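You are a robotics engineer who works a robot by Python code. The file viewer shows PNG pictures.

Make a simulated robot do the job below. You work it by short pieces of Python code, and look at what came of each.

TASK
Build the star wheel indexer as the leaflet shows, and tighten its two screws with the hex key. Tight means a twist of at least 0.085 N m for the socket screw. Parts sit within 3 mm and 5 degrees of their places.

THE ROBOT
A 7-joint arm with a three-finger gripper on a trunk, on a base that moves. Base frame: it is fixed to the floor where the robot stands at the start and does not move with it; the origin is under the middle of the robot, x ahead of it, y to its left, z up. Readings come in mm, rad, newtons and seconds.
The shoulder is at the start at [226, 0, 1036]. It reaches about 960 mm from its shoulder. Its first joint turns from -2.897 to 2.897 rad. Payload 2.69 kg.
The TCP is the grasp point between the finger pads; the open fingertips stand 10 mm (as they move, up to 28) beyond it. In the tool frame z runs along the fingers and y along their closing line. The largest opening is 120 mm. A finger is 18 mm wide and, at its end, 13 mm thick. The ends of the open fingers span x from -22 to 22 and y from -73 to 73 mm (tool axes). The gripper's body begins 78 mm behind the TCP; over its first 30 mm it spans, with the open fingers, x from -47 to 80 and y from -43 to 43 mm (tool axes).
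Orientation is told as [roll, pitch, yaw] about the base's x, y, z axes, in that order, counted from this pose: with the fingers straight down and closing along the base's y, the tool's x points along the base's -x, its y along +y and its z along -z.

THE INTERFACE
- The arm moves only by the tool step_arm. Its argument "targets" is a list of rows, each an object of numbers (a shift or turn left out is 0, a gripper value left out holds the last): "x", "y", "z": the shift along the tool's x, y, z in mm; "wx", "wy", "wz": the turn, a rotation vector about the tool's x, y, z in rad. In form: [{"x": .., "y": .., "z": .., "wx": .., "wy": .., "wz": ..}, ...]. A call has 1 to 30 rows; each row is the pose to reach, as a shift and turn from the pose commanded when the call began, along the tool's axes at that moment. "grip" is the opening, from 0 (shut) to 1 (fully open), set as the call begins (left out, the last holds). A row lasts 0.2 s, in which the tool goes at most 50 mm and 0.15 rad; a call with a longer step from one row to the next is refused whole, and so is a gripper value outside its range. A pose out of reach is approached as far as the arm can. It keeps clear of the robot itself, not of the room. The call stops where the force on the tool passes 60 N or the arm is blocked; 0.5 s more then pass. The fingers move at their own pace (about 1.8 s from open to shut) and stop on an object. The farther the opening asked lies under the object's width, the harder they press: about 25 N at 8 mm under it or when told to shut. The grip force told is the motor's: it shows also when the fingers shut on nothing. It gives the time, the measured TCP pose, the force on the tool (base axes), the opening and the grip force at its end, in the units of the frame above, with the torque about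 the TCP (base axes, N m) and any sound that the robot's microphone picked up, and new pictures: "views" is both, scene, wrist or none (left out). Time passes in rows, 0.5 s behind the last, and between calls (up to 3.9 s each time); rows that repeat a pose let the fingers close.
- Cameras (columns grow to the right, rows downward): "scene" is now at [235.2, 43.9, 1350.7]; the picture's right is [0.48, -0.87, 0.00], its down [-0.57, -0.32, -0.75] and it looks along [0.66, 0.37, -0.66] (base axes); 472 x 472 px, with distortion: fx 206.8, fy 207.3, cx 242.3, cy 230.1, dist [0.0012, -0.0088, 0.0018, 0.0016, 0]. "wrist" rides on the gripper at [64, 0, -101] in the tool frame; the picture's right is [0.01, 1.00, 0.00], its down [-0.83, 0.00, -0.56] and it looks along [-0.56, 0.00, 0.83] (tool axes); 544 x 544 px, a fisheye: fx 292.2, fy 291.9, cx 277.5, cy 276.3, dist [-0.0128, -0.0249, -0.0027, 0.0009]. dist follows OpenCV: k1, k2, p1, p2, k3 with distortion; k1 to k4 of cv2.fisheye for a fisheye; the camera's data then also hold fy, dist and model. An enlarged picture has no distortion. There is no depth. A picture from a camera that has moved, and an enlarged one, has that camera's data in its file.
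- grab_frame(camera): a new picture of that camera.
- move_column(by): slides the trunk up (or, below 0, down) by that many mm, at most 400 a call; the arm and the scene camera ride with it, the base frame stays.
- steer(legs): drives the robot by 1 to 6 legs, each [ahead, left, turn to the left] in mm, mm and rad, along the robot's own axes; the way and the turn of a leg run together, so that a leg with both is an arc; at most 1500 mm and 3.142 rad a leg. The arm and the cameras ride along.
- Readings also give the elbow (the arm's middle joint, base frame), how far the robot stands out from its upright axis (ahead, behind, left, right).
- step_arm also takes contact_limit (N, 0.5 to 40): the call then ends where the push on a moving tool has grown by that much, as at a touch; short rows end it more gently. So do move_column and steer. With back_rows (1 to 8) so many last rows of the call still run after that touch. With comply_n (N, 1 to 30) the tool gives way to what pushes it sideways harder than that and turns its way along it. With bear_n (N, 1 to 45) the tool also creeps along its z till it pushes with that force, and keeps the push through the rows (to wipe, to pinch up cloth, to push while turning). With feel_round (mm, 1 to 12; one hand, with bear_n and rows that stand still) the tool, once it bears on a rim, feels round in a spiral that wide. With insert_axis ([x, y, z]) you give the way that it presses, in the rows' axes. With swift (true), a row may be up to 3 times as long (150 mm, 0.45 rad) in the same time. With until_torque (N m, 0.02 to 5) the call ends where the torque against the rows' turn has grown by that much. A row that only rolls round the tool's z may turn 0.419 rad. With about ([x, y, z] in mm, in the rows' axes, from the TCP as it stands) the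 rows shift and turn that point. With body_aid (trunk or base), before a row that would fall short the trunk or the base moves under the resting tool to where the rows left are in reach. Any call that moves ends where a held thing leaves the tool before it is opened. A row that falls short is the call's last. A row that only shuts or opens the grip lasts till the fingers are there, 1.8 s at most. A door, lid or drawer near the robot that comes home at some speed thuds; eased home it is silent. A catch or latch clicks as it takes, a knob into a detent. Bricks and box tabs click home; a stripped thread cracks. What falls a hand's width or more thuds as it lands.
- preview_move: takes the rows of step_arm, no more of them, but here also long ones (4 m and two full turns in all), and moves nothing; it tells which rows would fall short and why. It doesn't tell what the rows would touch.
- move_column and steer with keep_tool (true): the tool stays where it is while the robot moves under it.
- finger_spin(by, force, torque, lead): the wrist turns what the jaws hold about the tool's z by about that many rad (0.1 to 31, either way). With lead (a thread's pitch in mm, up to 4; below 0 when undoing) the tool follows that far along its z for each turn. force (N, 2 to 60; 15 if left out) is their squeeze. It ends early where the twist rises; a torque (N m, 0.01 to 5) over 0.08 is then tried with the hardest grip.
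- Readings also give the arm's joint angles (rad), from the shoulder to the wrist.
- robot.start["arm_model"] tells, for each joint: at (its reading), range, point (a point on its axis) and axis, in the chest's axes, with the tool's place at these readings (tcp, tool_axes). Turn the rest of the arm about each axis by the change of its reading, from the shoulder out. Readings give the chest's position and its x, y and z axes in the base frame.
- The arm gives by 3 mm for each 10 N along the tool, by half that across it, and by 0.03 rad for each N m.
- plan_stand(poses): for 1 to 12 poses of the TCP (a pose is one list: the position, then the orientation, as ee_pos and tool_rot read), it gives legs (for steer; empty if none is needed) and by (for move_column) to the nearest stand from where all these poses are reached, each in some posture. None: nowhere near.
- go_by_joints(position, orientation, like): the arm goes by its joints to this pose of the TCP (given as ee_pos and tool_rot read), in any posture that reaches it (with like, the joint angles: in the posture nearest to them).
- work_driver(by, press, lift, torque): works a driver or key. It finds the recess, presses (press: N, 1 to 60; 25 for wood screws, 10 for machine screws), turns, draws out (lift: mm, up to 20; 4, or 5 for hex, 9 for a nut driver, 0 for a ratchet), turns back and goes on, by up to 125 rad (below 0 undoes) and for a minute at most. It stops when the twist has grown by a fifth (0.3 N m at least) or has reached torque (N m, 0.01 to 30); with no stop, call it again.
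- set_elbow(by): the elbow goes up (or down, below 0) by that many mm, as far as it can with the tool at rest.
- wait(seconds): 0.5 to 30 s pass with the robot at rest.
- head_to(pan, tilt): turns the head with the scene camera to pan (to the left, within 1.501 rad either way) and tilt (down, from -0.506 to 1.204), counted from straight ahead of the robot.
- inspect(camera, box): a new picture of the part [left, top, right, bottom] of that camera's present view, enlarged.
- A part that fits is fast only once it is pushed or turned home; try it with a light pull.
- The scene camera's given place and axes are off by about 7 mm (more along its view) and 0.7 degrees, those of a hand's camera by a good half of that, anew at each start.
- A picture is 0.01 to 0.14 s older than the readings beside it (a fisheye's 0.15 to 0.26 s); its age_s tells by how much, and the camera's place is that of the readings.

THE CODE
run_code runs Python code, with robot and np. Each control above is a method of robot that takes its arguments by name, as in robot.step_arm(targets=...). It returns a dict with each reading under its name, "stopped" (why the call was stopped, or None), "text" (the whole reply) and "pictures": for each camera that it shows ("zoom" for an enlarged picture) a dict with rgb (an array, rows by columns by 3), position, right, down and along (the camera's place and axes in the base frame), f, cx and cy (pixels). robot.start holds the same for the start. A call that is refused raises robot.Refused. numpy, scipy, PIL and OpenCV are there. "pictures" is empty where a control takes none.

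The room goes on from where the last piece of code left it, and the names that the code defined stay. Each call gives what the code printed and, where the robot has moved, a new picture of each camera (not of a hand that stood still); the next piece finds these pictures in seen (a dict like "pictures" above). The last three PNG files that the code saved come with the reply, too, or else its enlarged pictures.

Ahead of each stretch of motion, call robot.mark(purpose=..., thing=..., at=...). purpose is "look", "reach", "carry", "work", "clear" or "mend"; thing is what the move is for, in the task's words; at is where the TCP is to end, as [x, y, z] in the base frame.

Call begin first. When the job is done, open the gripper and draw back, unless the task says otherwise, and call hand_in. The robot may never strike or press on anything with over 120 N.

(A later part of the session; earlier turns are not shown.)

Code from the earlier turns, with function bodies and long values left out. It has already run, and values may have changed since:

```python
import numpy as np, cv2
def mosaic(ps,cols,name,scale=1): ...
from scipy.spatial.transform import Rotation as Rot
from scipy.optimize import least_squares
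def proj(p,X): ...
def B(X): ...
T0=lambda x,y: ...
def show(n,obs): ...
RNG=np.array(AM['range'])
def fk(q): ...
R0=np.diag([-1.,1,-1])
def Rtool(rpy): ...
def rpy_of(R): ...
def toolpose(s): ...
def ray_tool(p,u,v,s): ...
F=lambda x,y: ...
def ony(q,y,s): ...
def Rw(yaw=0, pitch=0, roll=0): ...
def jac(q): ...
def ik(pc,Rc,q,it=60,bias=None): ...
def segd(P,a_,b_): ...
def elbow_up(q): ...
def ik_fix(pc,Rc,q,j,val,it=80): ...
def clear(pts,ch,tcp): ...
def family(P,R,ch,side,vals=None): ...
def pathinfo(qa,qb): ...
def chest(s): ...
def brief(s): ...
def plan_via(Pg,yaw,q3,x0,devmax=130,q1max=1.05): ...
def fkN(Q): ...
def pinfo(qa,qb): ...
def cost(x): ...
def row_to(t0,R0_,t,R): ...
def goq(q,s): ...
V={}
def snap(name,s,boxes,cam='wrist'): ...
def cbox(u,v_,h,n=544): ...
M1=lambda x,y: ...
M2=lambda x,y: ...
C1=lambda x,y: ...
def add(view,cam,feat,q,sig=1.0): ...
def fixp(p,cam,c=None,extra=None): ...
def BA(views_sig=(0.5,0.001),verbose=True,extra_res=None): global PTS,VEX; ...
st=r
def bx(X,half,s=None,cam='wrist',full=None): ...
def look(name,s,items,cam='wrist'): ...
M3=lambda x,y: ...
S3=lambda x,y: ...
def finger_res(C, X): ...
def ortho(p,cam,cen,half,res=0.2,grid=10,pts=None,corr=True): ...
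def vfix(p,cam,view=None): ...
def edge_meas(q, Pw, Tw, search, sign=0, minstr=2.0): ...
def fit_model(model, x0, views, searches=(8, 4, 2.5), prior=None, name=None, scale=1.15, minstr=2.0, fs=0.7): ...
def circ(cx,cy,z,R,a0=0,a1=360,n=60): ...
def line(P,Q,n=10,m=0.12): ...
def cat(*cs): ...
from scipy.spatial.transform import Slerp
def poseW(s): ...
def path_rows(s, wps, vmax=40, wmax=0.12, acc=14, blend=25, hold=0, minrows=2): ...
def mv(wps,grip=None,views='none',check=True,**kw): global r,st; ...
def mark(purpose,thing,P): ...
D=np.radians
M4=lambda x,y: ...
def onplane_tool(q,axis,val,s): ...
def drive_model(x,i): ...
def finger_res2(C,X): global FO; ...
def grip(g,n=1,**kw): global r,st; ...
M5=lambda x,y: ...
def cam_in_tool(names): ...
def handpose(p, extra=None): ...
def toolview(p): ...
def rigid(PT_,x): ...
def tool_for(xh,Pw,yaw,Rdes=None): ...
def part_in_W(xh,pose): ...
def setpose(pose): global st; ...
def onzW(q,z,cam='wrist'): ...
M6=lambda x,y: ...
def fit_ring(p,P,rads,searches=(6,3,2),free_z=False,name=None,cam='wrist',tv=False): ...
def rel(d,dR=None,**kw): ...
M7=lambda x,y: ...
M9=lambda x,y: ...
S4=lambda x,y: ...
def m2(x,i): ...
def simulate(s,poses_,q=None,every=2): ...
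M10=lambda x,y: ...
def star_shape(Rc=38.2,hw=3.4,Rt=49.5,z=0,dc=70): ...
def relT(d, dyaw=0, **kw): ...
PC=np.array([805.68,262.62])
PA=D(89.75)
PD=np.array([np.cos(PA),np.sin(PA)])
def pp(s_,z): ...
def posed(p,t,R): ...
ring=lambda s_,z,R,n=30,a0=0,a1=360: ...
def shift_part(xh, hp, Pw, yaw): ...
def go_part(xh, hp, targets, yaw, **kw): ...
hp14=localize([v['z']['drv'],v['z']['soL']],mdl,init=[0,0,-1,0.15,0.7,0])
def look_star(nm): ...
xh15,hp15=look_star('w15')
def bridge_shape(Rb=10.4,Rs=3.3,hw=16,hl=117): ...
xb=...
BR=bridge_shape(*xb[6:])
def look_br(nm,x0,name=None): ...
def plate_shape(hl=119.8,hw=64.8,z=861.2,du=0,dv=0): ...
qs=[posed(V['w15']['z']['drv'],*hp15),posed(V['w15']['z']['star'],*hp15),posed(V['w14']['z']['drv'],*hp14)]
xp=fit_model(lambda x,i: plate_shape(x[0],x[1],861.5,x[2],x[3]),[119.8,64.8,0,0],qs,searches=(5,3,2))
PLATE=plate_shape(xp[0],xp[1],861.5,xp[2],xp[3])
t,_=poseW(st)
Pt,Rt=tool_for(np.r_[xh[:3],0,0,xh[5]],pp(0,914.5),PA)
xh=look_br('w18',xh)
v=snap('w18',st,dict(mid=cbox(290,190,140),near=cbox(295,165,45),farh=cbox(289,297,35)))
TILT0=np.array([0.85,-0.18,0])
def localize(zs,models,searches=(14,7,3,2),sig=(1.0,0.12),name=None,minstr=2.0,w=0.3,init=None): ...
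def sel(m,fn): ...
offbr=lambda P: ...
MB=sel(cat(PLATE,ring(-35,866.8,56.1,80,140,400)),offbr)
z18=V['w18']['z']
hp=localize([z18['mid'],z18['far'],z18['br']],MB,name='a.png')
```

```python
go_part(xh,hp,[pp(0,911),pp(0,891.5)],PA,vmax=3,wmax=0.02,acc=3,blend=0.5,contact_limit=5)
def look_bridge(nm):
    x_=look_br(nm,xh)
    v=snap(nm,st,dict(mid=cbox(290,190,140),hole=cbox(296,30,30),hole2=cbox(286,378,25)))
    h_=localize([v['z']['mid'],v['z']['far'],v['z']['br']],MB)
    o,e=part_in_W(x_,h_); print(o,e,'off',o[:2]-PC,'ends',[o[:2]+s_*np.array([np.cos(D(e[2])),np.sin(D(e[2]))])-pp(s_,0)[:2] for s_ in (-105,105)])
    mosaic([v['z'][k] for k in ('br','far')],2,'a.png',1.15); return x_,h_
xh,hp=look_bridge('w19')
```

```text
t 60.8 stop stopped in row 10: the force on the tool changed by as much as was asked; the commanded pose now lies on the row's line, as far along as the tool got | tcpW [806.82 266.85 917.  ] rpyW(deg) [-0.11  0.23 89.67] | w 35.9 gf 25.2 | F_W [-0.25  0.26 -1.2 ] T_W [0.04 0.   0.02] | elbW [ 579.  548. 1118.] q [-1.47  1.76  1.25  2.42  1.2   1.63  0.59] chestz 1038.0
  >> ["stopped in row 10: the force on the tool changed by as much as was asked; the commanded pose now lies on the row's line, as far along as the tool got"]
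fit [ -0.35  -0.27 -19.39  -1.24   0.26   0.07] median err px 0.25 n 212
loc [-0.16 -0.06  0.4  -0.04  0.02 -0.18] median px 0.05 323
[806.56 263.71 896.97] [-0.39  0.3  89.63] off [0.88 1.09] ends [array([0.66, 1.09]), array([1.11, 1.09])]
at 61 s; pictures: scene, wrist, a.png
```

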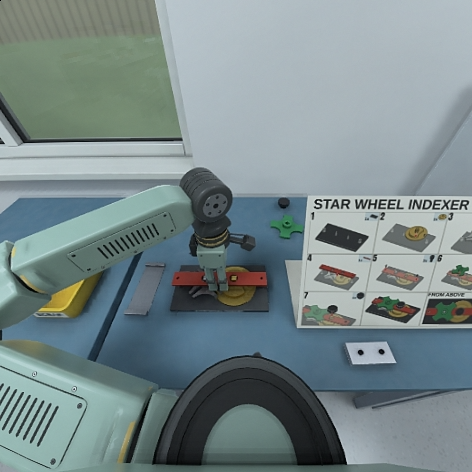

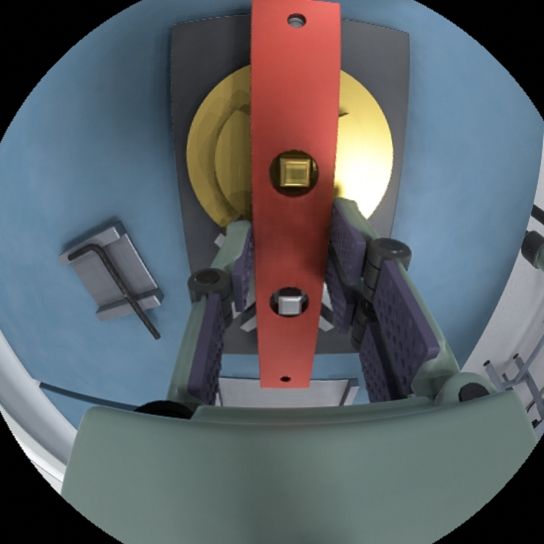

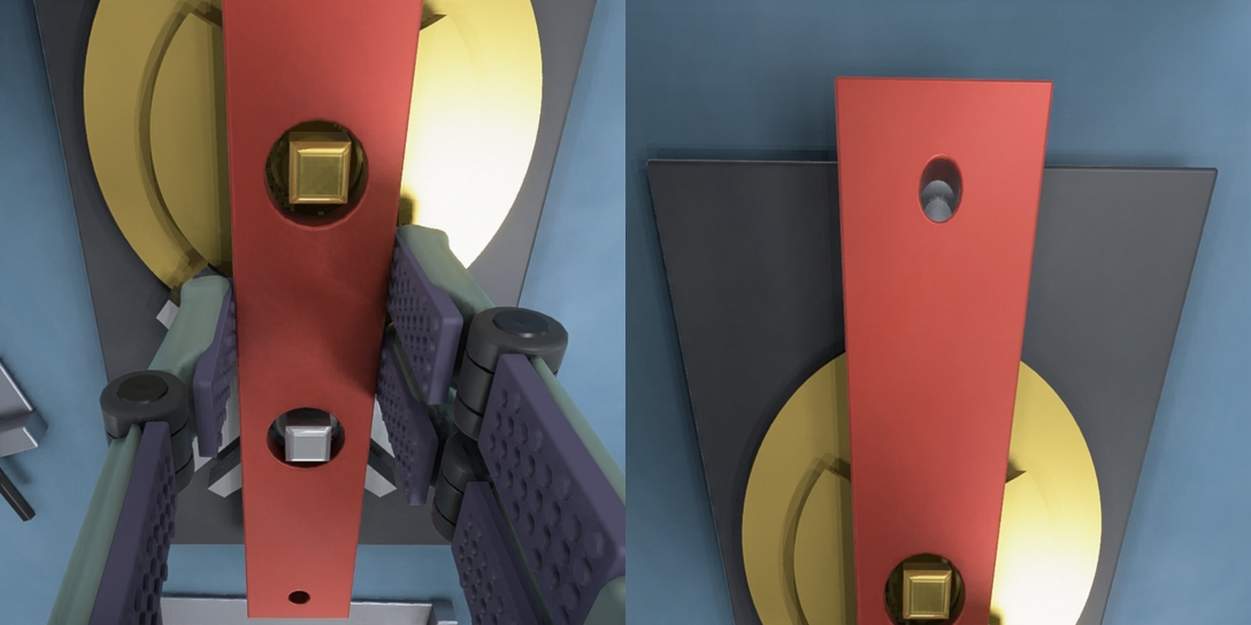

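```python
go_part(xh,hp,[pp(0,897),pp(0,890.5)],PA,vmax=1.6,wmax=0.02,acc=2,blend=0.2,contact_limit=5)
xh,hp=look_bridge('w20')
```

```text
t 62.5 stop None | tcpW [805.36 265.72 911.3 ] rpyW(deg) [-0.11  0.23 90.18] | w 35.9 gf 24.7 | F_W [-0.45  0.3  -2.5 ] T_W [-0.02 -0.01 -0.03] | elbW [ 580.  546. 1116.] q [-1.47  1.76  1.26  2.42  1.22  1.62  0.57] chestz 1038.0
fit [ -0.27  -0.28 -19.32  -1.21   0.36   0.09] median err px 0.26 n 208
loc [-0.63  1.2   0.12  0.03  0.08 -0.1 ] median px 0.24 334
[806.24 263.27 891.82] [-0.37  0.45 90.16] off [0.56 0.65] ends [array([1.31, 0.65]), array([-0.2 ,  0.65])]
at 62 s; pictures: scene, wrist, a.png
```

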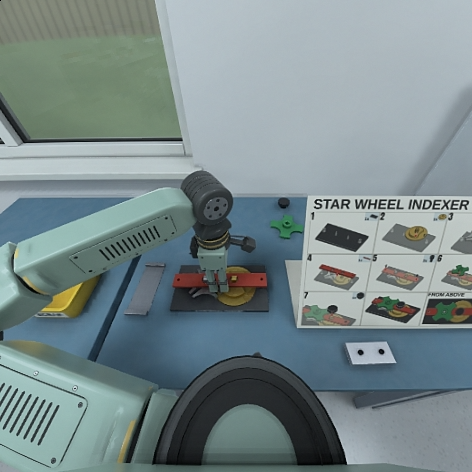

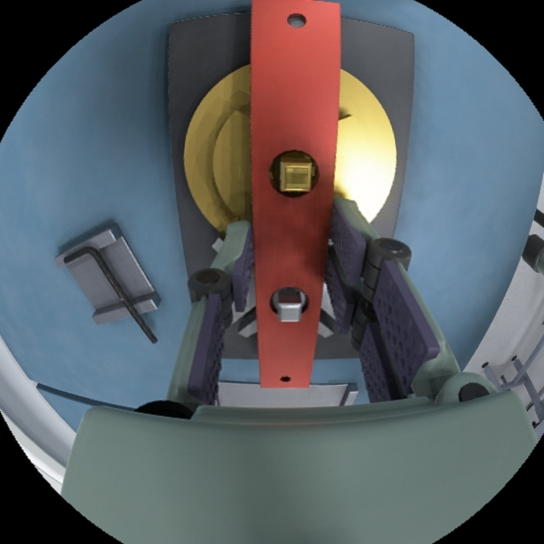

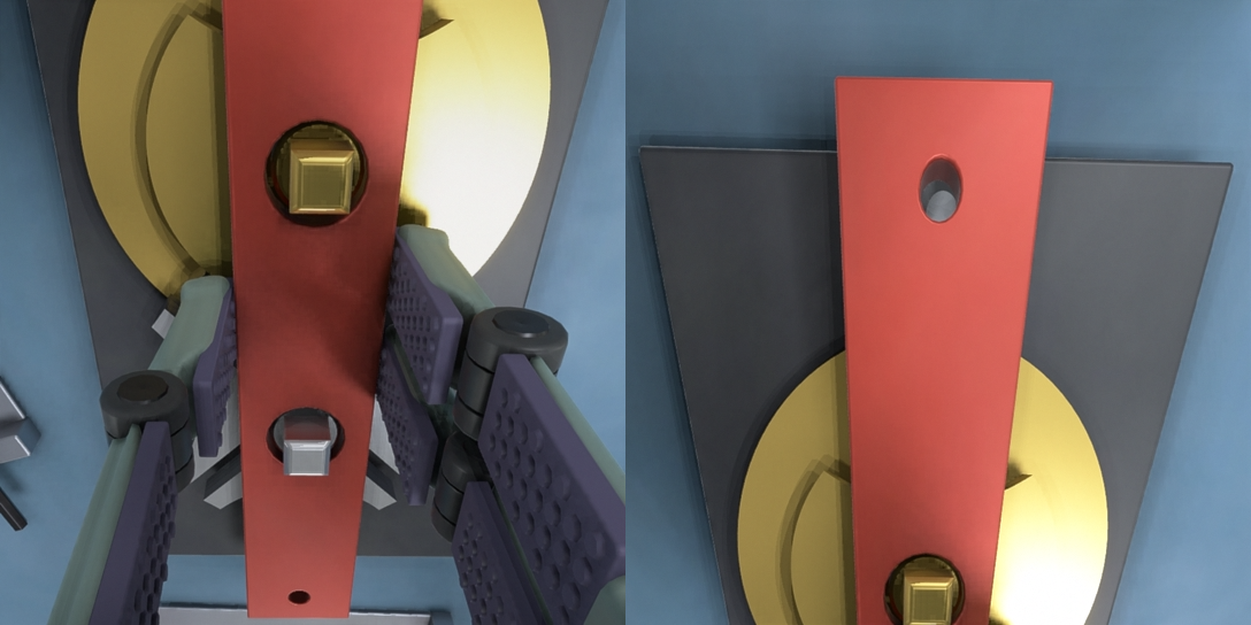

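```python
go_part(xh,hp,[pp(0,891.3),pp(0,889.2)],PA,vmax=1.2,wmax=0.02,acc=2,blend=0.2,hold=1,check=False); print(st.get('mean force'))
xh,hp=look_bridge('w21')
```

```text
t 63.5 stop None | tcpW [805.13 264.64 909.7 ] rpyW(deg) [-0.11  0.23 89.55] | w 35.9 gf 25.1 | F_W [ 0.04  0.2  -1.6 ] T_W [ 0.06 -0.   -0.01] | elbW [ 581.  549. 1113.] q [-1.46  1.75  1.27  2.42  1.22  1.62  0.58] chestz 1038.0
None
fit [ -0.3   -0.31 -19.31  -0.93   0.34   0.08] median err px 0.25 n 208
loc [ 0.66  0.08 -0.18  0.02  0.03 -0.12] median px 0.2 333
[805.89 262.05 890.09] [-0.03  0.37 89.65] off [ 0.21 -0.57] ends [array([ 0.02, -0.57]), array([ 0.4 , -0.57])]
at 64 s; pictures: scene, wrist, a.png
```

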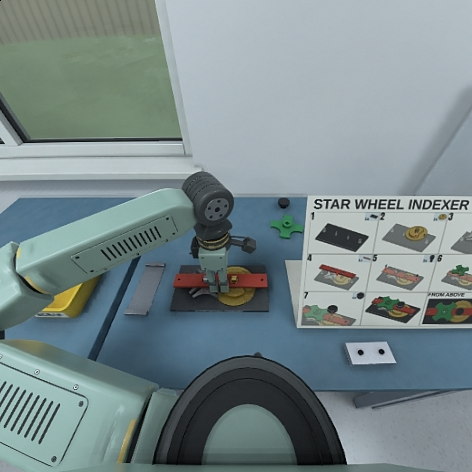

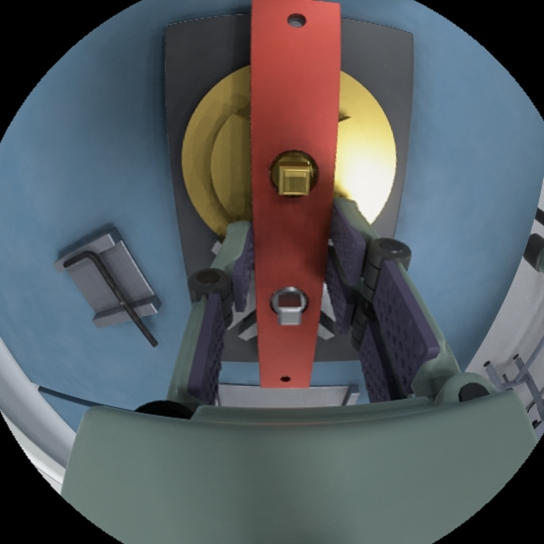

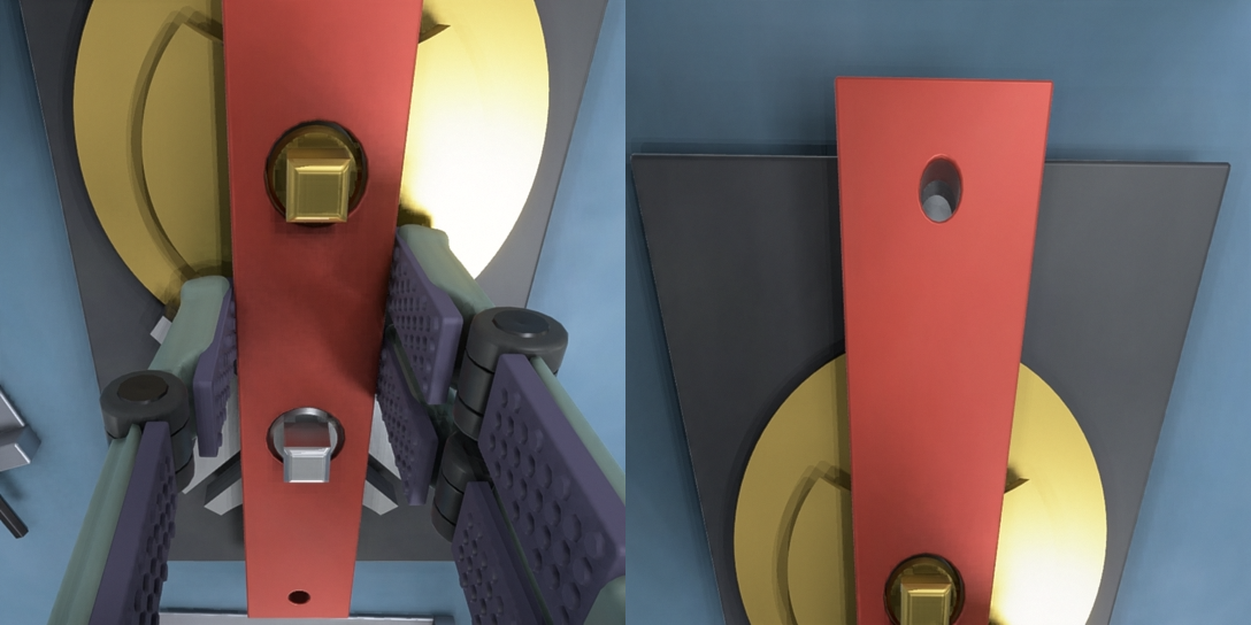

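```python
go_part(xh,hp,[pp(-0.2,888.8)],D(89.65),vmax=1.2,acc=2,blend=0.2,check=False)
xh,hp=look_bridge('w22')
```

```text
t 64.4 stop None | tcpW [804.89 264.49 909.8 ] rpyW(deg) [-0.11  0.11 89.55] | w 35.9 gf 24.7 | F_W [-0.41  0.49 -0.5 ] T_W [ 0.12 -0.   -0.05] | elbW [ 577.  549. 1112.] q [-1.47  1.75  1.27  2.43  1.23  1.62  0.58] chestz 1038.0
fit [ -0.47  -0.34 -19.4   -0.77   0.13   0.08] median err px 0.27 n 208
loc [ 0.58  0.05  0.18  0.02  0.03 -0.21] median px 0.09 335
[805.46 262.67 889.05] [ 0.09  0.01 89.61] off [-0.22  0.05] ends [array([-0.48,  0.06]), array([0.04, 0.05])]
at 64 s; pictures: scene, wrist, a.png
```

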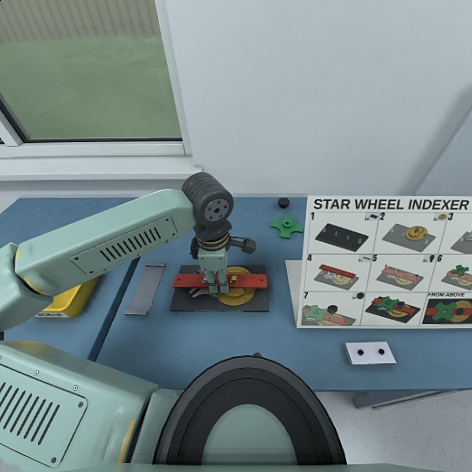

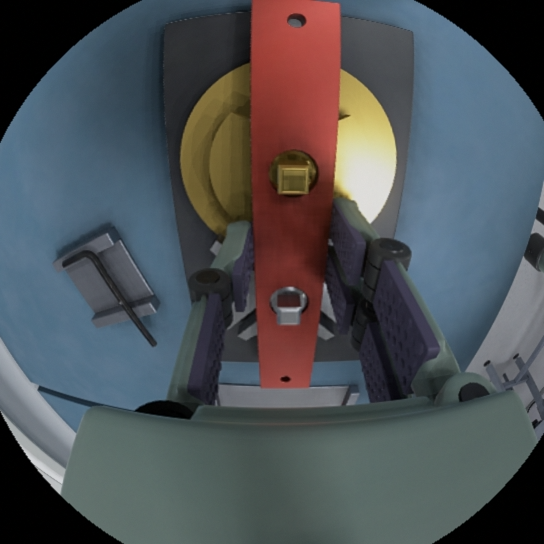

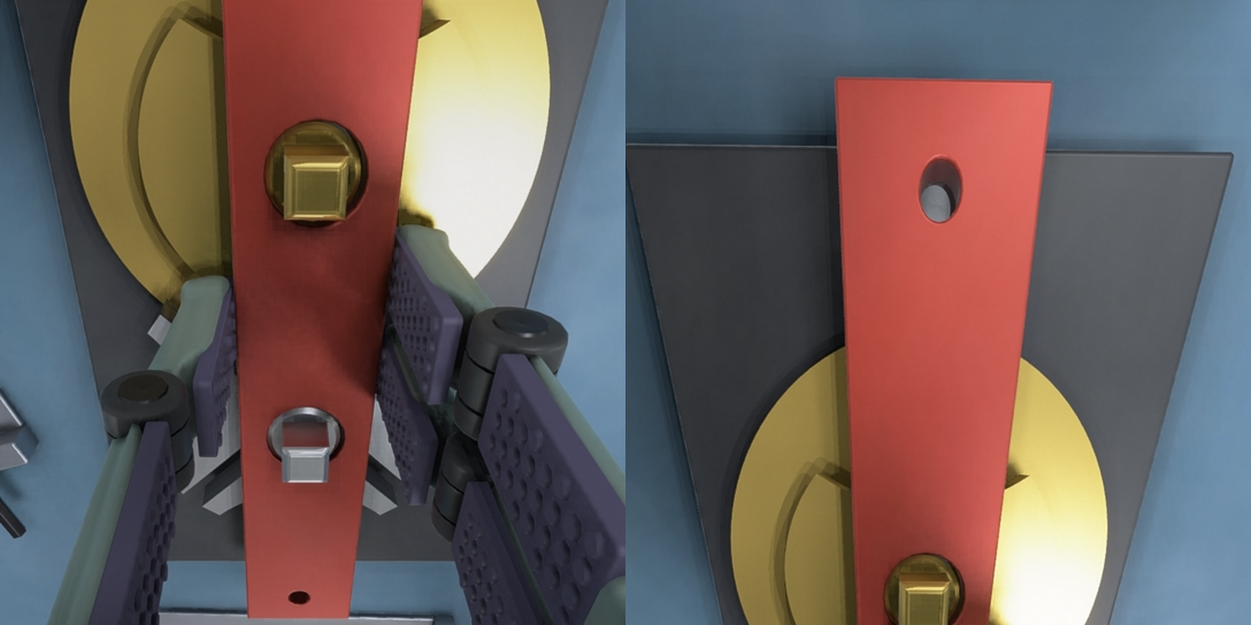

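```python
mark('clear','bridge',(805,263,960))
grip(0.42)
xh,hp=look_bridge('w23')
def Ruse(phi,alpha=0):
    z=np.array([np.cos(phi)*np.cos(alpha),np.sin(phi)*np.cos(alpha),-np.sin(alpha)]); y=np.array([np.sin(phi),-np.cos(phi),0]); x=np.cross(y,z)
    return np.array([x,y,z]).T
print(Ruse(0))
def simq(chs,q,pts_,label=True,n=12):
    # pts_: list of (name,P,R); straight interpolation, min-norm
    P0,R0_,_=fk(q); P0=P0+chs
    for nm,P,R in pts_:
        sl=Slerp([0,1],Rot.from_matrix([R0_,R])); mc=[999]*3; me=0; q6=9
        for s_ in np.linspace(0,1,n+1)[1:]:
            Pi=P0+s_*(np.array(P)-P0); q,e1,e2,pts=ik(Pi-chs,sl(s_).as_matrix(),q,it=25); mc=np.minimum(mc,clear(pts,chs,Pi)); me=max(me,e1+300*e2); q6=min(q6,abs(q[5]))
        if label: print(f'  {nm:8s}',q,'elb',(pts[3]+chs).round(),'wr',(pts[5]+chs).round(),'leaf',mc,'err',round(me,1),'q6min',round(q6,2))
        P0,R0_=np.array(P,float),R
    return q
def use_pose(s_,phi,dz=0):
    R=Ruse(D(phi)); return pp(s_,892+dz)-R@np.array([-58,0,20.]),R
for stand in [(120,200),(40,230),(60,130)]:
    chs=np.array([stand[0]+126,stand[1],1038.]); print(stand)
    seq=[('up',(805,263,960),Rw(D(90))),('via',(690,130,960),Rw(D(60))),('s1',(650,-37,886),Rw(D(30))),('via',(690,130,960),Rw(D(60))),('soR',pp(-105,915),Rw(D(90))),('via',(690,130,960),Rw(D(60))),('s2',(651,-82,886),Rw(D(30))),('via',(690,130,960),Rw(D(60))),('soL',pp(105,915),Rw(D(90))),('key',(928,309,883),Rw(D(108))),('up',(900,330,980),Rw(D(108))),('L+0',*use_pose(105,0,10)),('L-55',*use_pose(105,-55)),('R+5',*use_pose(-105,5,20)),('R-55',*use_pose(-105,-55)),('up',(900,330,980),Rw(D(108))),('key',(928,309,883),Rw(D(108)))]
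    q=np.array(st['joint angles']); q=simq(chs,q,seq)
```

```text
t 65.0 stop None | tcpW [803.14 265.36 907.7 ] rpyW(deg) [-0.17  0.06 89.67] | w 50.6 gf 0.2 | F_W [0.   0.51 0.  ] T_W [0.01 0.03 0.01] | elbW [ 583.  549. 1110.] q [-1.46  1.75  1.27  2.43  1.23  1.62  0.58] chestz 1038.0
fit [ -0.48  -0.21 -18.97  -0.77   0.09   0.08] median err px 0.31 n 207
loc [ 1.64 -0.13 -0.18  0.12  0.06 -0.1 ] median px 0.22 328
[805.51 262.82 888.86] [ 0.11 -0.17 89.65] off [-0.17  0.2 ] ends [array([-0.34,  0.2 ]), array([0.01, 0.19])]
[[ 0.  0.  1.]
 [ 0. -1.  0.]
 [ 1.  0. -0.]]
(120, 200)
  up       [-1.11  1.83  1.35  1.85  1.26  1.7   0.78] elb [ 532.  493. 1139.] wr [ 805.  263. 1195.] leaf [415 205 181] err 0.0 q6min 1.63
  via      [-0.98  1.84  1.23  2.22  1.15  1.67  0.79] elb [ 566.  466. 1147.] wr [ 690.  130. 1195.] leaf [410 175  79] err 0.0 q6min 1.67
  s1       [-0.46  1.8   1.45  2.18  1.31  1.54  0.88] elb [ 674.  324. 1125.] wr [ 650.  -37. 1121.] leaf [290 163  60] err 0.0 q6min 1.54
  via      [-0.98  1.85  1.23  2.22  1.14  1.66  0.79] elb [ 565.  466. 1148.] wr [ 690.  130. 1195.] leaf [306 167  61] err 0.0 q6min 1.54
  soR      [-0.89  1.84  1.46  1.91  1.28  1.58  0.54] elb [ 590.  448. 1136.] wr [ 805.  158. 1150.] leaf [399  97  62] err 0.0 q6min 1.58
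  via      [-0.98  1.85  1.23  2.22  1.14  1.66  0.79] elb [ 565.  466. 1149.] wr [ 690.  130. 1195.] leaf [401 101  62] err 0.0 q6min 1.59
  s2       [-0.33  1.82  1.49  2.09  1.31  1.52  0.85] elb [ 687.  278. 1131.] wr [ 651.  -82. 1121.] leaf [248 153  60] err 0.0 q6min 1.52
  via      [-0.98  1.86  1.23  2.22  1.14  1.65  0.79] elb [ 564.  466. 1151.] wr [ 690.  130. 1195.] leaf [267 159  60] err 0.0 q6min 1.53
  soL      [-1.27  1.74  1.42  1.8   1.37  1.68  1.01] elb [ 485.  527. 1105.] wr [ 806.  368. 1150.] leaf [413 183  86] err 0.0 q6min 1.66
  key      [-0.89  1.72  1.54  1.39  1.43  1.63  0.75] elb [ 598.  454. 1093.] wr [ 928.  309. 1118.] leaf [391 240 240] err 0.0 q6min 1.63
  up       [-0.96  1.85  1.43  1.4   1.32  1.76  0.77] elb [ 572.  463. 1141.] wr [ 900.  330. 1215.] leaf [393 241 241] err 0.0 q6min 1.64
  L+0      [-2.14  0.69  1.67  2.56  2.59  0.69 -0.29] elb [254. 410. 758.] wr [551. 368. 960.] leaf [414 287 262] err 0.0 q6min 0.69
  L-55     [-1.58  1.99  2.2   1.82  2.41 -1.12 -0.81] elb [ 371.  538. 1164.] wr [660. 577. 950.] leaf [417 356 288] err 0.0 q6min 0.01
  R+5      [-1.01  1.69  1.91  2.57  0.21 -1.8   1.32] elb [ 565.  487. 1069.] wr [601. 143. 960.] leaf [403 153  73] err 135.7 q6min 0.24
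  R-55     [-1.7   0.95  1.57  2.28  1.12  0.61  0.85] elb [343. 495. 829.] wr [659. 367. 950.] leaf [412 164  78] err 130.9 q6min 0.28
  up       [-0.97  1.98  1.58  1.4   1.17  1.63  0.82] elb [ 562.  453. 1180.] wr [ 900.  330. 1215.] leaf [413 273 113] err 0.0 q6min 0.66
  key      [-0.88  1.85  1.7   1.39  1.27  1.5   0.77] elb [ 594.  446. 1133.] wr [ 928.  309. 1118.] leaf [397 240 240] err 0.0 q6min 1.5
(40, 230)
  up       [-0.87  1.84  1.44  1.56  1.3   1.71  0.85] elb [ 515.  472. 1138.] wr [ 805.  263. 1195.] leaf [471 205 182] err 0.0 q6min 1.63
  via      [-0.79  1.85  1.33  1.95  1.23  1.68  0.89] elb [ 532.  451. 1143.] wr [ 690.  130. 1195.] leaf [459 175  79] err 0.0 q6min 1.68
  s1       [-0.36  1.76  1.49  1.9   1.36  1.58  1.07] elb [ 608.  322. 1110.] wr [ 650.  -37. 1121.] leaf [319 178  60] err 0.0 q6min 1.58
  via      [-0.79  1.85  1.33  1.95  1.23  1.68  0.89] elb [ 532.  451. 1144.] wr [ 690.  130. 1195.] leaf [332 179  61] err 0.0 q6min 1.59
  soR      [-0.68  1.81  1.52  1.59  1.33  1.62  0.65] elb [ 560.  422. 1125.] wr [ 805.  158. 1150.] leaf [426  97  62] err 0.0 q6min 1.62
  via      [-0.79  1.85  1.33  1.95  1.22  1.68  0.89] elb [ 532.  451. 1145.] wr [ 690.  130. 1195.] leaf [430 101  62] err 0.0 q6min 1.62
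  s2       [-0.24  1.77  1.52  1.8   1.36  1.58  1.05] elb [ 617.  278. 1112.] wr [ 651.  -82. 1121.] leaf [282 177  60] err 0.0 q6min 1.58
  via      [-0.79  1.85  1.34  1.95  1.22  1.68  0.89] elb [ 531.  451. 1146.] wr [ 690.  130. 1195.] leaf [298 178  60] err 0.0 q6min 1.58
  soL      [-1.03  1.76  1.48  1.53  1.38  1.67  1.05] elb [ 478.  514. 1109.] wr [ 806.  368. 1150.] leaf [466 183  86] err 0.0 q6min 1.67
  key      [-0.6   1.72  1.59  0.96  1.44  1.64  0.9 ] elb [ 580.  402. 1089.] wr [ 928.  309. 1118.] leaf [391 240 240] err 0.0 q6min 1.64
  up       [-0.68  1.85  1.51  1.    1.37  1.77  0.9 ] elb [ 558.  419. 1138.] wr [ 900.  330. 1215.] leaf [395 241 241] err 0.0 q6min 1.65
  L+0      [-1.73  0.69  1.51  2.4   2.86  0.75 -0.5 ] elb [263. 465. 763.] wr [551. 368. 960.] leaf [461 287 262] err 0.9 q6min 0.75
  L-55     [-1.43  1.88  2.11  1.69  2.43 -0.99 -0.89] elb [ 346.  571. 1130.] wr [660. 577. 950.] leaf [494 356 288] err 0.0 q6min 0.04
  R+5      [-0.7   0.19  1.06  2.57  2.86  1.27 -0.36] elb [350. 260. 687.] wr [519. 145. 985.] leaf [414 232  74] err 388.4 q6min 0.2
  R-55     [-0.91  0.39  0.67  2.08  1.66  1.18  0.69] elb [384. 346. 716.] wr [659. 367. 950.] leaf [420 222  77] err 295.4 q6min 0.98
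  up       [-0.61  1.62  1.07  1.    1.82  2.01  0.91] elb [ 578.  410. 1071.] wr [ 900.  330. 1215.] leaf [392 273 113] err 0.7 q6min 1.26
  key      [-0.56  1.49  1.15  0.96  1.89  1.86  0.92] elb [ 589.  393. 1025.] wr [ 928.  309. 1118.] leaf [361 240 240] err 0.0 q6min 1.86
(60, 130)
  up       [-1.07  1.81  1.4   1.57  1.33  1.73  1.02] elb [ 485.  418. 1129.] wr [ 805.  263. 1195.] leaf [433 203 154] err 0.0 q6min 1.63
  via      [-1.07  1.8   1.27  2.05  1.22  1.72  1.05] elb [ 482.  419. 1131.] wr [ 690.  130. 1195.] leaf [434 175  79] err 0.0 q6min 1.72
  s1       [-0.66  1.75  1.43  2.14  1.35  1.59  1.13] elb [ 587.  319. 1105.] wr [ 650.  -37. 1121.] leaf [327 178  60] err 0.0 q6min 1.59
  via      [-1.07  1.81  1.27  2.05  1.22  1.71  1.05] elb [ 482.  419. 1132.] wr [ 690.  130. 1195.] leaf [341 179  61] err 0.0 q6min 1.6
  soR      [-0.92  1.79  1.48  1.68  1.34  1.64  0.78] elb [ 527.  387. 1118.] wr [ 805.  158. 1150.] leaf [404  97  62] err 0.0 q6min 1.64
  via      [-1.07  1.81  1.28  2.05  1.22  1.71  1.05] elb [ 482.  419. 1133.] wr [ 690.  130. 1195.] leaf [408 101  62] err 0.0 q6min 1.64
  s2       [-0.53  1.77  1.46  2.06  1.35  1.58  1.07] elb [ 608.  277. 1112.] wr [ 651.  -82. 1121.] leaf [287 178  60] err 0.0 q6min 1.58
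  via      [-1.07  1.81  1.28  2.05  1.22  1.71  1.06] elb [ 481.  419. 1134.] wr [ 690.  130. 1195.] leaf [304 178  60] err 0.0 q6min 1.58
  soL      [-1.17  1.73  1.46  1.46  1.42  1.7   1.26] elb [ 456.  443. 1100.] wr [ 806.  368. 1150.] leaf [438 183  86] err 0.0 q6min 1.7
  key      [-0.76  1.7   1.55  0.96  1.48  1.66  1.05] elb [ 570.  349. 1084.] wr [ 928.  309. 1118.] leaf [351 238 240] err 0.0 q6min 1.66
  up       [-0.82  1.83  1.48  0.97  1.41  1.79  1.07] elb [ 549.  360. 1132.] wr [ 900.  330. 1215.] leaf [355 240 241] err 0.0 q6min 1.67
  L+0      [-1.9   0.75  1.42  2.28  2.41  0.6  -0.18] elb [239. 377. 778.] wr [551. 368. 960.] leaf [414 287 262] err 0.0 q6min 0.6
  L-55     [-1.53  1.05  1.17  1.43  0.68  1.26  1.29] elb [331. 448. 872.] wr [660. 577. 950.] leaf [446 356 288] err 0.0 q6min 0.14
  R+5      [-1.17  1.91  1.96  2.56  0.2  -1.46  1.07] elb [ 449.  434. 1146.] wr [551. 135. 970.] leaf [447 196  73] err 0.0 q6min 0.11
  R-55     [-1.43  1.88  2.04  1.99  2.27 -0.73 -0.68] elb [ 364.  470. 1133.] wr [659. 367. 950.] leaf [452 202  76] err 0.0 q6min 0.25
  up       [-0.49  2.16  2.57  0.86  2.86 -1.55 -1.65] elb [ 573.  261. 1215.] wr [ 932.  298. 1186.] leaf [343 229 113] err 430.1 q6min 0.74
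  key      [-0.43  2.16  2.57  0.93  2.86 -1.39 -1.65] elb [ 580.  244. 1215.] wr [ 938.  248. 1164.] leaf [329 183 194] err 471.6 q6min 1.39
at 65 s; pictures: scene, wrist, a.png
```

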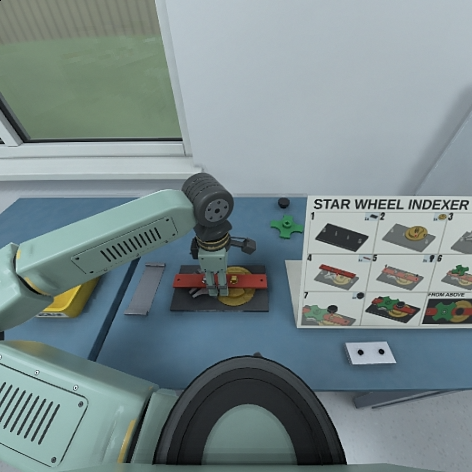

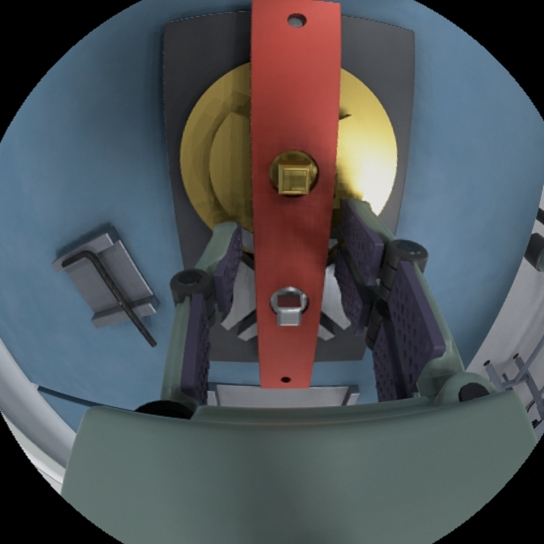

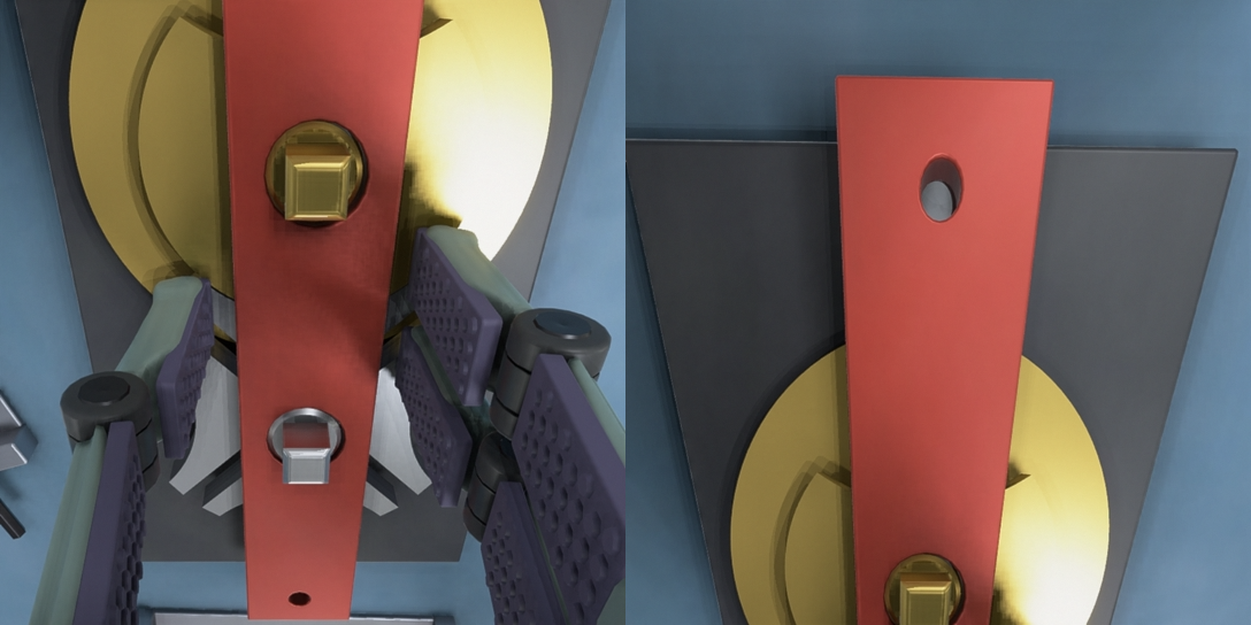

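```python
def raise_elbow(q,chs,zmax=1225,qmax=2.08):
    P,R,pts=fk(q)
    for k in range(80):
        J=jac(q)[3]; nv=np.linalg.svd(J)[2][-1]
        if fk(q+0.01*nv)[2][3][2]<fk(q)[2][3][2]: nv=-nv
        q2,e1,e2,pts=ik(P,R,q+0.04*nv,it=6)
        if pts[3][2]+chs[2]>zmax or q2[1]>qmax or np.any(np.abs(q2[[0,2,4,5,6]])>RNG[[0,2,4,5,6],1]-0.12): break
        q=q2
    return q
for stand in [(60,230),(100,300),(60,300),(20,200)]:
    chs=np.array([stand[0]+126,stand[1],1038.]); print(stand)
    q=np.array(st['joint angles'])
    q=simq(chs,q,[('up',(805,263,960),Rw(D(90))),('key',(928,309,883),Rw(D(108))),('up',(900,330,980),Rw(D(108)))],label=False)
    q=simq(chs,q,[('L-72hi',*use_pose(105,-72,70))])
    q=raise_elbow(q,chs)
    q=simq(chs,q,[('L-40',*use_pose(105,-40,15))])
    q=raise_elbow(q,chs)
    q=simq(chs,q,[('L+15',*use_pose(105,15,0)),('L-55',*use_pose(105,-55)),('R-55',*use_pose(-105,-55,25))])
    q=raise_elbow(q,chs)
    q=simq(chs,q,[('R+5',*use_pose(-105,5,0)),('R-70',*use_pose(-105,-70)),('up',(900,330,980),Rw(D(108))),('key',(928,309,883),Rw(D(108)))])
```

```text
(60, 230)
  L-72hi   [-1.3   1.07  0.98  1.46  0.7   1.41  1.12] elb [401. 536. 883.] wr [ 727.  611. 1020.] leaf [450 302 269] err 0.0 q6min 1.41
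  L-40     [-1.51  2.09  2.2   2.   -1.2   0.86  2.65] elb [ 334.  551. 1198.] wr [610. 532. 965.] leaf [477 470 300] err 0.0 q6min 0.86
  L+15     [-0.72  2.16  2.57  2.57 -2.86  1.52  3.  ] elb [ 536.  423. 1215.] wr [520. 246. 900.] leaf [459 248 232] err 387.0 q6min 0.7
  L-55     [-1.28  2.11  2.43  1.74 -1.03  1.2   2.47] elb [ 400.  533. 1198.] wr [660. 577. 950.] leaf [463 254 237] err 378.8 q6min 0.91
  R-55     [-1.18  2.15  2.17  2.16 -1.46  0.81  2.87] elb [ 432.  507. 1219.] wr [659. 367. 975.] leaf [477 302  95] err 0.0 q6min 0.81
  R+5      [-0.41  2.16  2.36  2.57 -2.86  1.61  3.  ] elb [ 583.  331. 1219.] wr [513. 127. 928.] leaf [357 206  71] err 428.2 q6min 0.77
  R-70     [-0.99  2.14  2.38  1.92 -1.15  1.07  2.6 ] elb [ 481.  481. 1211.] wr [718. 398. 950.] leaf [360 206  74] err 385.8 q6min 0.89
  up       [-0.68  2.16  2.04  1.12  0.84  1.48  0.99] elb [ 545.  398. 1226.] wr [ 900.  330. 1215.] leaf [448 273 116] err 3.8 q6min 0.79
  key      [-0.59  2.01  2.11  1.09  0.91  1.35  0.95] elb [ 580.  389. 1176.] wr [ 928.  309. 1118.] leaf [407 240 240] err 0.0 q6min 1.35
(100, 300)
  L-72hi   [-1.4   0.97  1.05  1.78  0.77  1.26  0.99] elb [409. 597. 849.] wr [ 727.  611. 1020.] leaf [468 302 269] err 0.0 q6min 1.26
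  L-40     [-1.71  1.85  1.94  2.25 -1.11  0.5   2.74] elb [ 309.  651. 1125.] wr [610. 532. 965.] leaf [471 470 300] err 0.0 q6min 0.5
  L+15     [-0.58  2.16  2.56  2.57 -2.86  1.71  3.  ] elb [ 599.  458. 1215.] wr [560. 283. 901.] leaf [454 250 244] err 342.2 q6min 0.63
  L-55     [-1.36  2.15  2.34  2.02 -1.1   1.06  2.63] elb [ 415.  602. 1216.] wr [660. 577. 950.] leaf [456 254 248] err 329.8 q6min 0.87
  R-55     [-1.08  2.16  2.17  2.34 -1.76  0.83  3.  ] elb [ 497.  560. 1223.] wr [657. 364. 965.] leaf [471 298  95] err 65.4 q6min 0.74
  R+5      [-0.37  2.16  2.19  2.57 -2.86  1.74  3.  ] elb [ 626.  384. 1222.] wr [541. 154. 956.] leaf [353 199  75] err 466.1 q6min 0.93
  R-70     [-0.97  2.16  2.3   2.12 -1.31  0.95  2.8 ] elb [ 524.  543. 1219.] wr [718. 398. 950.] leaf [345 199  77] err 407.3 q6min 0.89
  up       [-0.75  2.16  1.84  1.37  0.93  1.47  0.75] elb [ 572.  481. 1232.] wr [ 900.  330. 1215.] leaf [469 273 116] err 5.6 q6min 0.58
  key      [-0.64  2.02  1.95  1.34  1.04  1.34  0.7 ] elb [ 611.  470. 1182.] wr [ 928.  309. 1118.] leaf [448 240 240] err 0.0 q6min 1.34
(60, 300)
  L-72hi   [-1.29  1.01  1.02  1.65  0.77  1.26  1.04] elb [402. 595. 863.] wr [ 727.  611. 1020.] leaf [483 302 269] err 0.0 q6min 1.26
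  L-40     [-1.58  1.9   1.99  2.15 -1.23  0.56  2.78] elb [ 316.  645. 1142.] wr [610. 532. 965.] leaf [503 470 300] err 0.0 q6min 0.56
  L+15     [-0.6   2.16  2.5   2.57 -2.86  1.59  3.  ] elb [ 557.  460. 1216.] wr [524. 272. 908.] leaf [478 265 247] err 397.0 q6min 0.68
  L-55     [-1.25  2.14  2.38  1.91 -1.14  1.08  2.6 ] elb [ 409.  593. 1210.] wr [660. 577. 950.] leaf [479 275 254] err 373.0 q6min 0.89
  R-55     [-1.01  2.16  2.18  2.22 -1.74  0.81  3.  ] elb [ 474.  548. 1222.] wr [658. 366. 970.] leaf [503 300  95] err 32.4 q6min 0.77
  R+5      [-0.38  2.16  2.18  2.57 -2.86  1.61  3.  ] elb [ 584.  389. 1223.] wr [503. 157. 958.] leaf [379 232  75] err 491.0 q6min 0.9
  R-70     [-0.87  2.15  2.36  1.99 -1.32  0.99  2.73] elb [ 507.  524. 1215.] wr [718. 398. 950.] leaf [380 230  78] err 441.6 q6min 0.89
  up       [-0.6   2.16  2.    1.17  0.86  1.47  0.86] elb [ 558.  446. 1227.] wr [ 900.  330. 1215.] leaf [477 273 116] err 6.3 q6min 0.64
  key      [-0.5   2.01  2.08  1.12  0.94  1.35  0.82] elb [ 593.  433. 1175.] wr [ 928.  309. 1118.] leaf [434 240 240] err 0.0 q6min 1.35
(20, 200)
  L-72hi   [-1.18  1.15  0.94  1.21  0.68  1.5   1.2 ] elb [400. 502. 911.] wr [ 727.  611. 1020.] leaf [426 302 269] err 0.0 q6min 1.5
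  L-40     [-1.35  2.12  2.34  1.82 -1.25  0.98  2.57] elb [ 341.  507. 1204.] wr [610. 532. 965.] leaf [502 470 300] err 0.0 q6min 0.98
  L+15     [-0.74  2.16  2.57  2.47 -2.86  1.4   3.  ] elb [ 492.  398. 1215.] wr [511. 231. 895.] leaf [475 244 224] err 402.0 q6min 0.79
  L-55     [-1.18  2.06  2.5   1.54 -1.04  1.27  2.38] elb [ 393.  498. 1181.] wr [660. 577. 950.] leaf [481 245 230] err 371.8 q6min 0.9
  R-55     [-1.1   2.16  2.26  2.   -1.39  0.89  2.73] elb [ 412.  464. 1221.] wr [659. 367. 975.] leaf [504 302  95] err 0.0 q6min 0.89
  R+5      [-0.42  2.16  2.43  2.57 -2.86  1.49  3.  ] elb [ 541.  307. 1217.] wr [475. 115. 918.] leaf [383 210  70] err 458.3 q6min 0.81
  R-70     [-0.92  2.11  2.44  1.74 -1.12  1.16  2.5 ] elb [ 460.  443. 1200.] wr [718. 398. 950.] leaf [387 206  73] err 417.2 q6min 0.9
  up       [-0.5   2.12  2.31  0.81  0.68  1.52  1.2 ] elb [ 538.  330. 1207.] wr [ 900.  330. 1215.] leaf [404 272 116] err 7.2 q6min 0.93
  key      [-0.42  1.96  2.36  0.75  0.72  1.4   1.17] elb [ 568.  318. 1153.] wr [ 928.  309. 1118.] leaf [355 234 240] err 0.0 q6min 1.4
at 65 s; pictures: none, as the robot has not moved
```

```python
AL=D(8)
KT=np.array([0,0,19.5])+58*np.array([-np.cos(AL),0,np.sin(AL)])
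def use_pose(s_,phi,dz=0):
    R=Ruse(D(phi),AL); return pp(s_,892+dz)-R@KT,R
Rk=Rw(D(108))@Rot.from_euler('y',AL).as_matrix(); print(Rk, Rk@np.array([-np.cos(AL),0,np.sin(AL)]), use_pose(105,-72)[1]@np.array([-np.cos(AL),0,np.sin(AL)]))
for stand in [(170,200),(120,200),(170,130)]:
    chs=np.array([stand[0]+126,stand[1],1038.]); print(stand)
    q=np.array(st['joint angles'])
    q=simq(chs,q,[('up',(805,263,960),Rw(D(90))),('s2',(651,-82,886),Rw(D(30))),('key',(928,309,883),Rk),('up',(900,330,980),Rk)])
    q=raise_elbow(q,chs)
    q=simq(chs,q,[('L-72hi',*use_pose(105,-72,70))])
    q=raise_elbow(q,chs,zmax=1170)
    q=simq(chs,q,[('L-40',*use_pose(105,-40,15)),('L-70',*use_pose(105,-70,0)),('L-100',*use_pose(105,-100)),('R-60',*use_pose(-105,-60,25)),('R-60',*use_pose(-105,-60,0)),('R-125',*use_pose(-105,-125)),('up',(900,330,980),Rk),('key',(928,309,883),Rk)])
```

```text
[[ 0.31 -0.95  0.04]
 [-0.94 -0.31 -0.13]
 [ 0.14  0.   -0.99]] [-0.3   0.91 -0.28] [-0.  0. -1.]
(170, 200)
  up       [-1.21  1.83  1.3   2.02  1.22  1.69  0.71] elb [ 548.  512. 1140.] wr [ 805.  263. 1195.] leaf [375 205 181] err 0.0 q6min 1.63
  s2       [-0.3   1.84  1.46  2.2   1.29  1.5   0.71] elb [ 737.  269. 1136.] wr [ 651.  -82. 1121.] leaf [218 128  17] err 0.0 q6min 1.5
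  key      [-1.09  1.72  1.52  1.63  1.33  1.51  0.71] elb [ 593.  498. 1094.] wr [ 918.  340. 1116.] leaf [258  75   5] err 0.0 q6min 1.49
  up       [-1.16  1.84  1.37  1.62  1.19  1.65  0.74] elb [ 565.  503. 1140.] wr [ 890.  361. 1213.] leaf [373 268 265] err 0.0 q6min 1.52
  L-72hi   [-1.7   1.32  1.3   1.71  0.43  1.37  1.23] elb [384. 552. 958.] wr [ 728.  608. 1055.] leaf [375 324 272] err 0.0 q6min 1.35
  L-40     [-2.    1.91  1.87  2.18 -0.49  0.65  2.11] elb [ 282.  525. 1148.] wr [ 613.  530. 1000.] leaf [375 473 299] err 0.0 q6min 0.65
  L-70     [-1.66  1.88  2.    1.73 -0.27  1.26  2.01] elb [ 395.  548. 1135.] wr [720. 605. 985.] leaf [375 478 300] err 0.0 q6min 0.7
  L-100    [-1.31  1.79  2.02  1.29 -0.11  1.81  1.98] elb [ 517.  535. 1100.] wr [850. 616. 985.] leaf [375 522 307] err 0.0 q6min 1.31
  R-60     [-1.7   1.86  1.79  2.38 -0.49  0.45  2.11] elb [ 386.  549. 1134.] wr [ 679.  376. 1010.] leaf [375 311  95] err 0.0 q6min 0.45
  R-60     [-1.68  1.81  1.85  2.37 -0.46  0.44  2.15] elb [ 392.  553. 1115.] wr [679. 376. 985.] leaf [375 307  95] err 0.0 q6min 0.44
  R-125    [-0.95  1.81  1.99  1.48 -0.1   1.7   1.98] elb [ 627.  469. 1110.] wr [950. 364. 985.] leaf [366 312  99] err 0.0 q6min 0.57
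  up       [-1.18  2.16  1.68  1.62  0.87  1.37  0.9 ] elb [ 544.  464. 1236.] wr [ 890.  361. 1213.] leaf [371 299 118] err 0.6 q6min 1.33
  key      [-1.05  2.04  1.83  1.63  0.99  1.22  0.84] elb [ 587.  465. 1193.] wr [ 918.  340. 1116.] leaf [375 267 265] err 0.0 q6min 1.22
(120, 200)
  up       [-1.11  1.83  1.35  1.85  1.26  1.7   0.78] elb [ 532.  493. 1139.] wr [ 805.  263. 1195.] leaf [415 205 181] err 0.0 q6min 1.63
  s2       [-0.32  1.8   1.47  2.09  1.33  1.55  0.85] elb [ 689.  278. 1122.] wr [ 651.  -82. 1121.] leaf [244 128  17] err 0.0 q6min 1.55
  key      [-0.95  1.7   1.52  1.41  1.35  1.54  0.79] elb [ 582.  470. 1087.] wr [ 918.  340. 1116.] leaf [279  75   5] err 0.0 q6min 1.53
  up       [-1.02  1.83  1.41  1.41  1.24  1.67  0.81] elb [ 557.  478. 1134.] wr [ 890.  361. 1213.] leaf [400 268 265] err 0.0 q6min 1.55
  L-72hi   [-1.57  1.38  1.33  1.57  0.4   1.35  1.29] elb [379. 555. 977.] wr [ 728.  608. 1055.] leaf [417 324 272] err 0.0 q6min 1.34
  L-40     [-1.85  1.91  1.89  2.08 -0.56  0.61  2.14] elb [ 282.  539. 1147.] wr [ 613.  530. 1000.] leaf [417 473 299] err 0.0 q6min 0.61
  L-70     [-1.52  1.88  2.04  1.59 -0.32  1.27  2.  ] elb [ 395.  546. 1132.] wr [720. 605. 985.] leaf [417 478 300] err 0.0 q6min 0.67
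  L-100    [-1.16  1.76  2.07  1.07 -0.16  1.88  1.97] elb [ 518.  514. 1088.] wr [850. 616. 985.] leaf [415 511 307] err 0.0 q6min 1.32
  R-60     [-1.55  1.87  1.81  2.24 -0.56  0.47  2.14] elb [ 386.  545. 1138.] wr [ 679.  376. 1010.] leaf [417 311  95] err 0.0 q6min 0.47
  R-60     [-1.54  1.83  1.86  2.23 -0.53  0.46  2.18] elb [ 391.  550. 1119.] wr [679. 376. 985.] leaf [417 307  95] err 0.0 q6min 0.46
  R-125    [-0.81  1.78  2.04  1.23 -0.13  1.8   1.97] elb [ 614.  436. 1097.] wr [950. 364. 985.] leaf [381 312  99] err 0.0 q6min 0.59
  up       [-1.01  2.16  1.82  1.41  0.83  1.38  0.98] elb [ 537.  438. 1232.] wr [ 890.  361. 1213.] leaf [390 299 118] err 2.4 q6min 1.37
  key      [-0.9   2.03  1.93  1.41  0.93  1.24  0.93] elb [ 576.  436. 1186.] wr [ 918.  340. 1116.] leaf [409 267 265] err 0.0 q6min 1.24
(170, 130)
  up       [-1.34  1.79  1.3   1.97  1.25  1.73  0.88] elb [ 510.  461. 1127.] wr [ 805.  263. 1195.] leaf [359 188 121] err 0.0 q6min 1.63
  s2       [-0.52  1.81  1.4   2.35  1.28  1.52  0.78] elb [ 715.  274. 1131.] wr [ 651.  -82. 1121.] leaf [231 128  17] err 0.0 q6min 1.52
  key      [-1.16  1.69  1.5   1.53  1.35  1.56  0.87] elb [ 572.  442. 1084.] wr [ 918.  340. 1116.] leaf [269  75   5] err 0.0 q6min 1.52
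  up       [-1.22  1.81  1.37  1.51  1.23  1.69  0.9 ] elb [ 548.  445. 1130.] wr [ 890.  361. 1213.] leaf [349 268 265] err 0.0 q6min 1.57
  L-72hi   [-1.67  1.41  1.34  1.47  0.34  1.53  1.35] elb [394. 488. 988.] wr [ 728.  608. 1055.] leaf [359 324 272] err 0.0 q6min 1.44
  L-40     [-1.94  1.99  1.99  1.97 -0.56  0.87  2.15] elb [ 304.  453. 1173.] wr [ 613.  530. 1000.] leaf [359 473 299] err 0.0 q6min 0.87
  L-70     [-1.6   1.89  2.1   1.49 -0.31  1.46  2.03] elb [ 416.  478. 1135.] wr [720. 605. 985.] leaf [359 478 300] err 0.0 q6min 0.92
  L-100    [-1.25  1.75  2.09  0.99 -0.12  2.01  2.01] elb [ 539.  459. 1083.] wr [850. 616. 985.] leaf [355 456 307] err 16.2 q6min 1.51
  R-60     [-1.76  1.97  1.87  2.24 -0.52  0.71  2.14] elb [ 366.  466. 1169.] wr [ 679.  376. 1010.] leaf [358 311  95] err 0.0 q6min 0.71
  R-60     [-1.74  1.92  1.92  2.23 -0.49  0.69  2.18] elb [ 372.  473. 1151.] wr [679. 376. 985.] leaf [359 307  95] err 0.0 q6min 0.69
  R-125    [-1.    1.82  2.04  1.36 -0.08  1.86  2.03] elb [ 613.  410. 1110.] wr [950. 364. 985.] leaf [336 308  99] err 0.0 q6min 0.8
  up       [-1.22  2.16  1.75  1.51  0.84  1.39  1.08] elb [ 531.  402. 1234.] wr [ 890.  361. 1213.] leaf [343 299 118] err 1.0 q6min 1.39
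  key      [-1.11  2.04  1.88  1.53  0.95  1.24  1.01] elb [ 570.  408. 1191.] wr [ 918.  340. 1116.] leaf [357 267 265] err 0.0 q6min 1.24
at 65 s; pictures: none, as the robot has not moved
```

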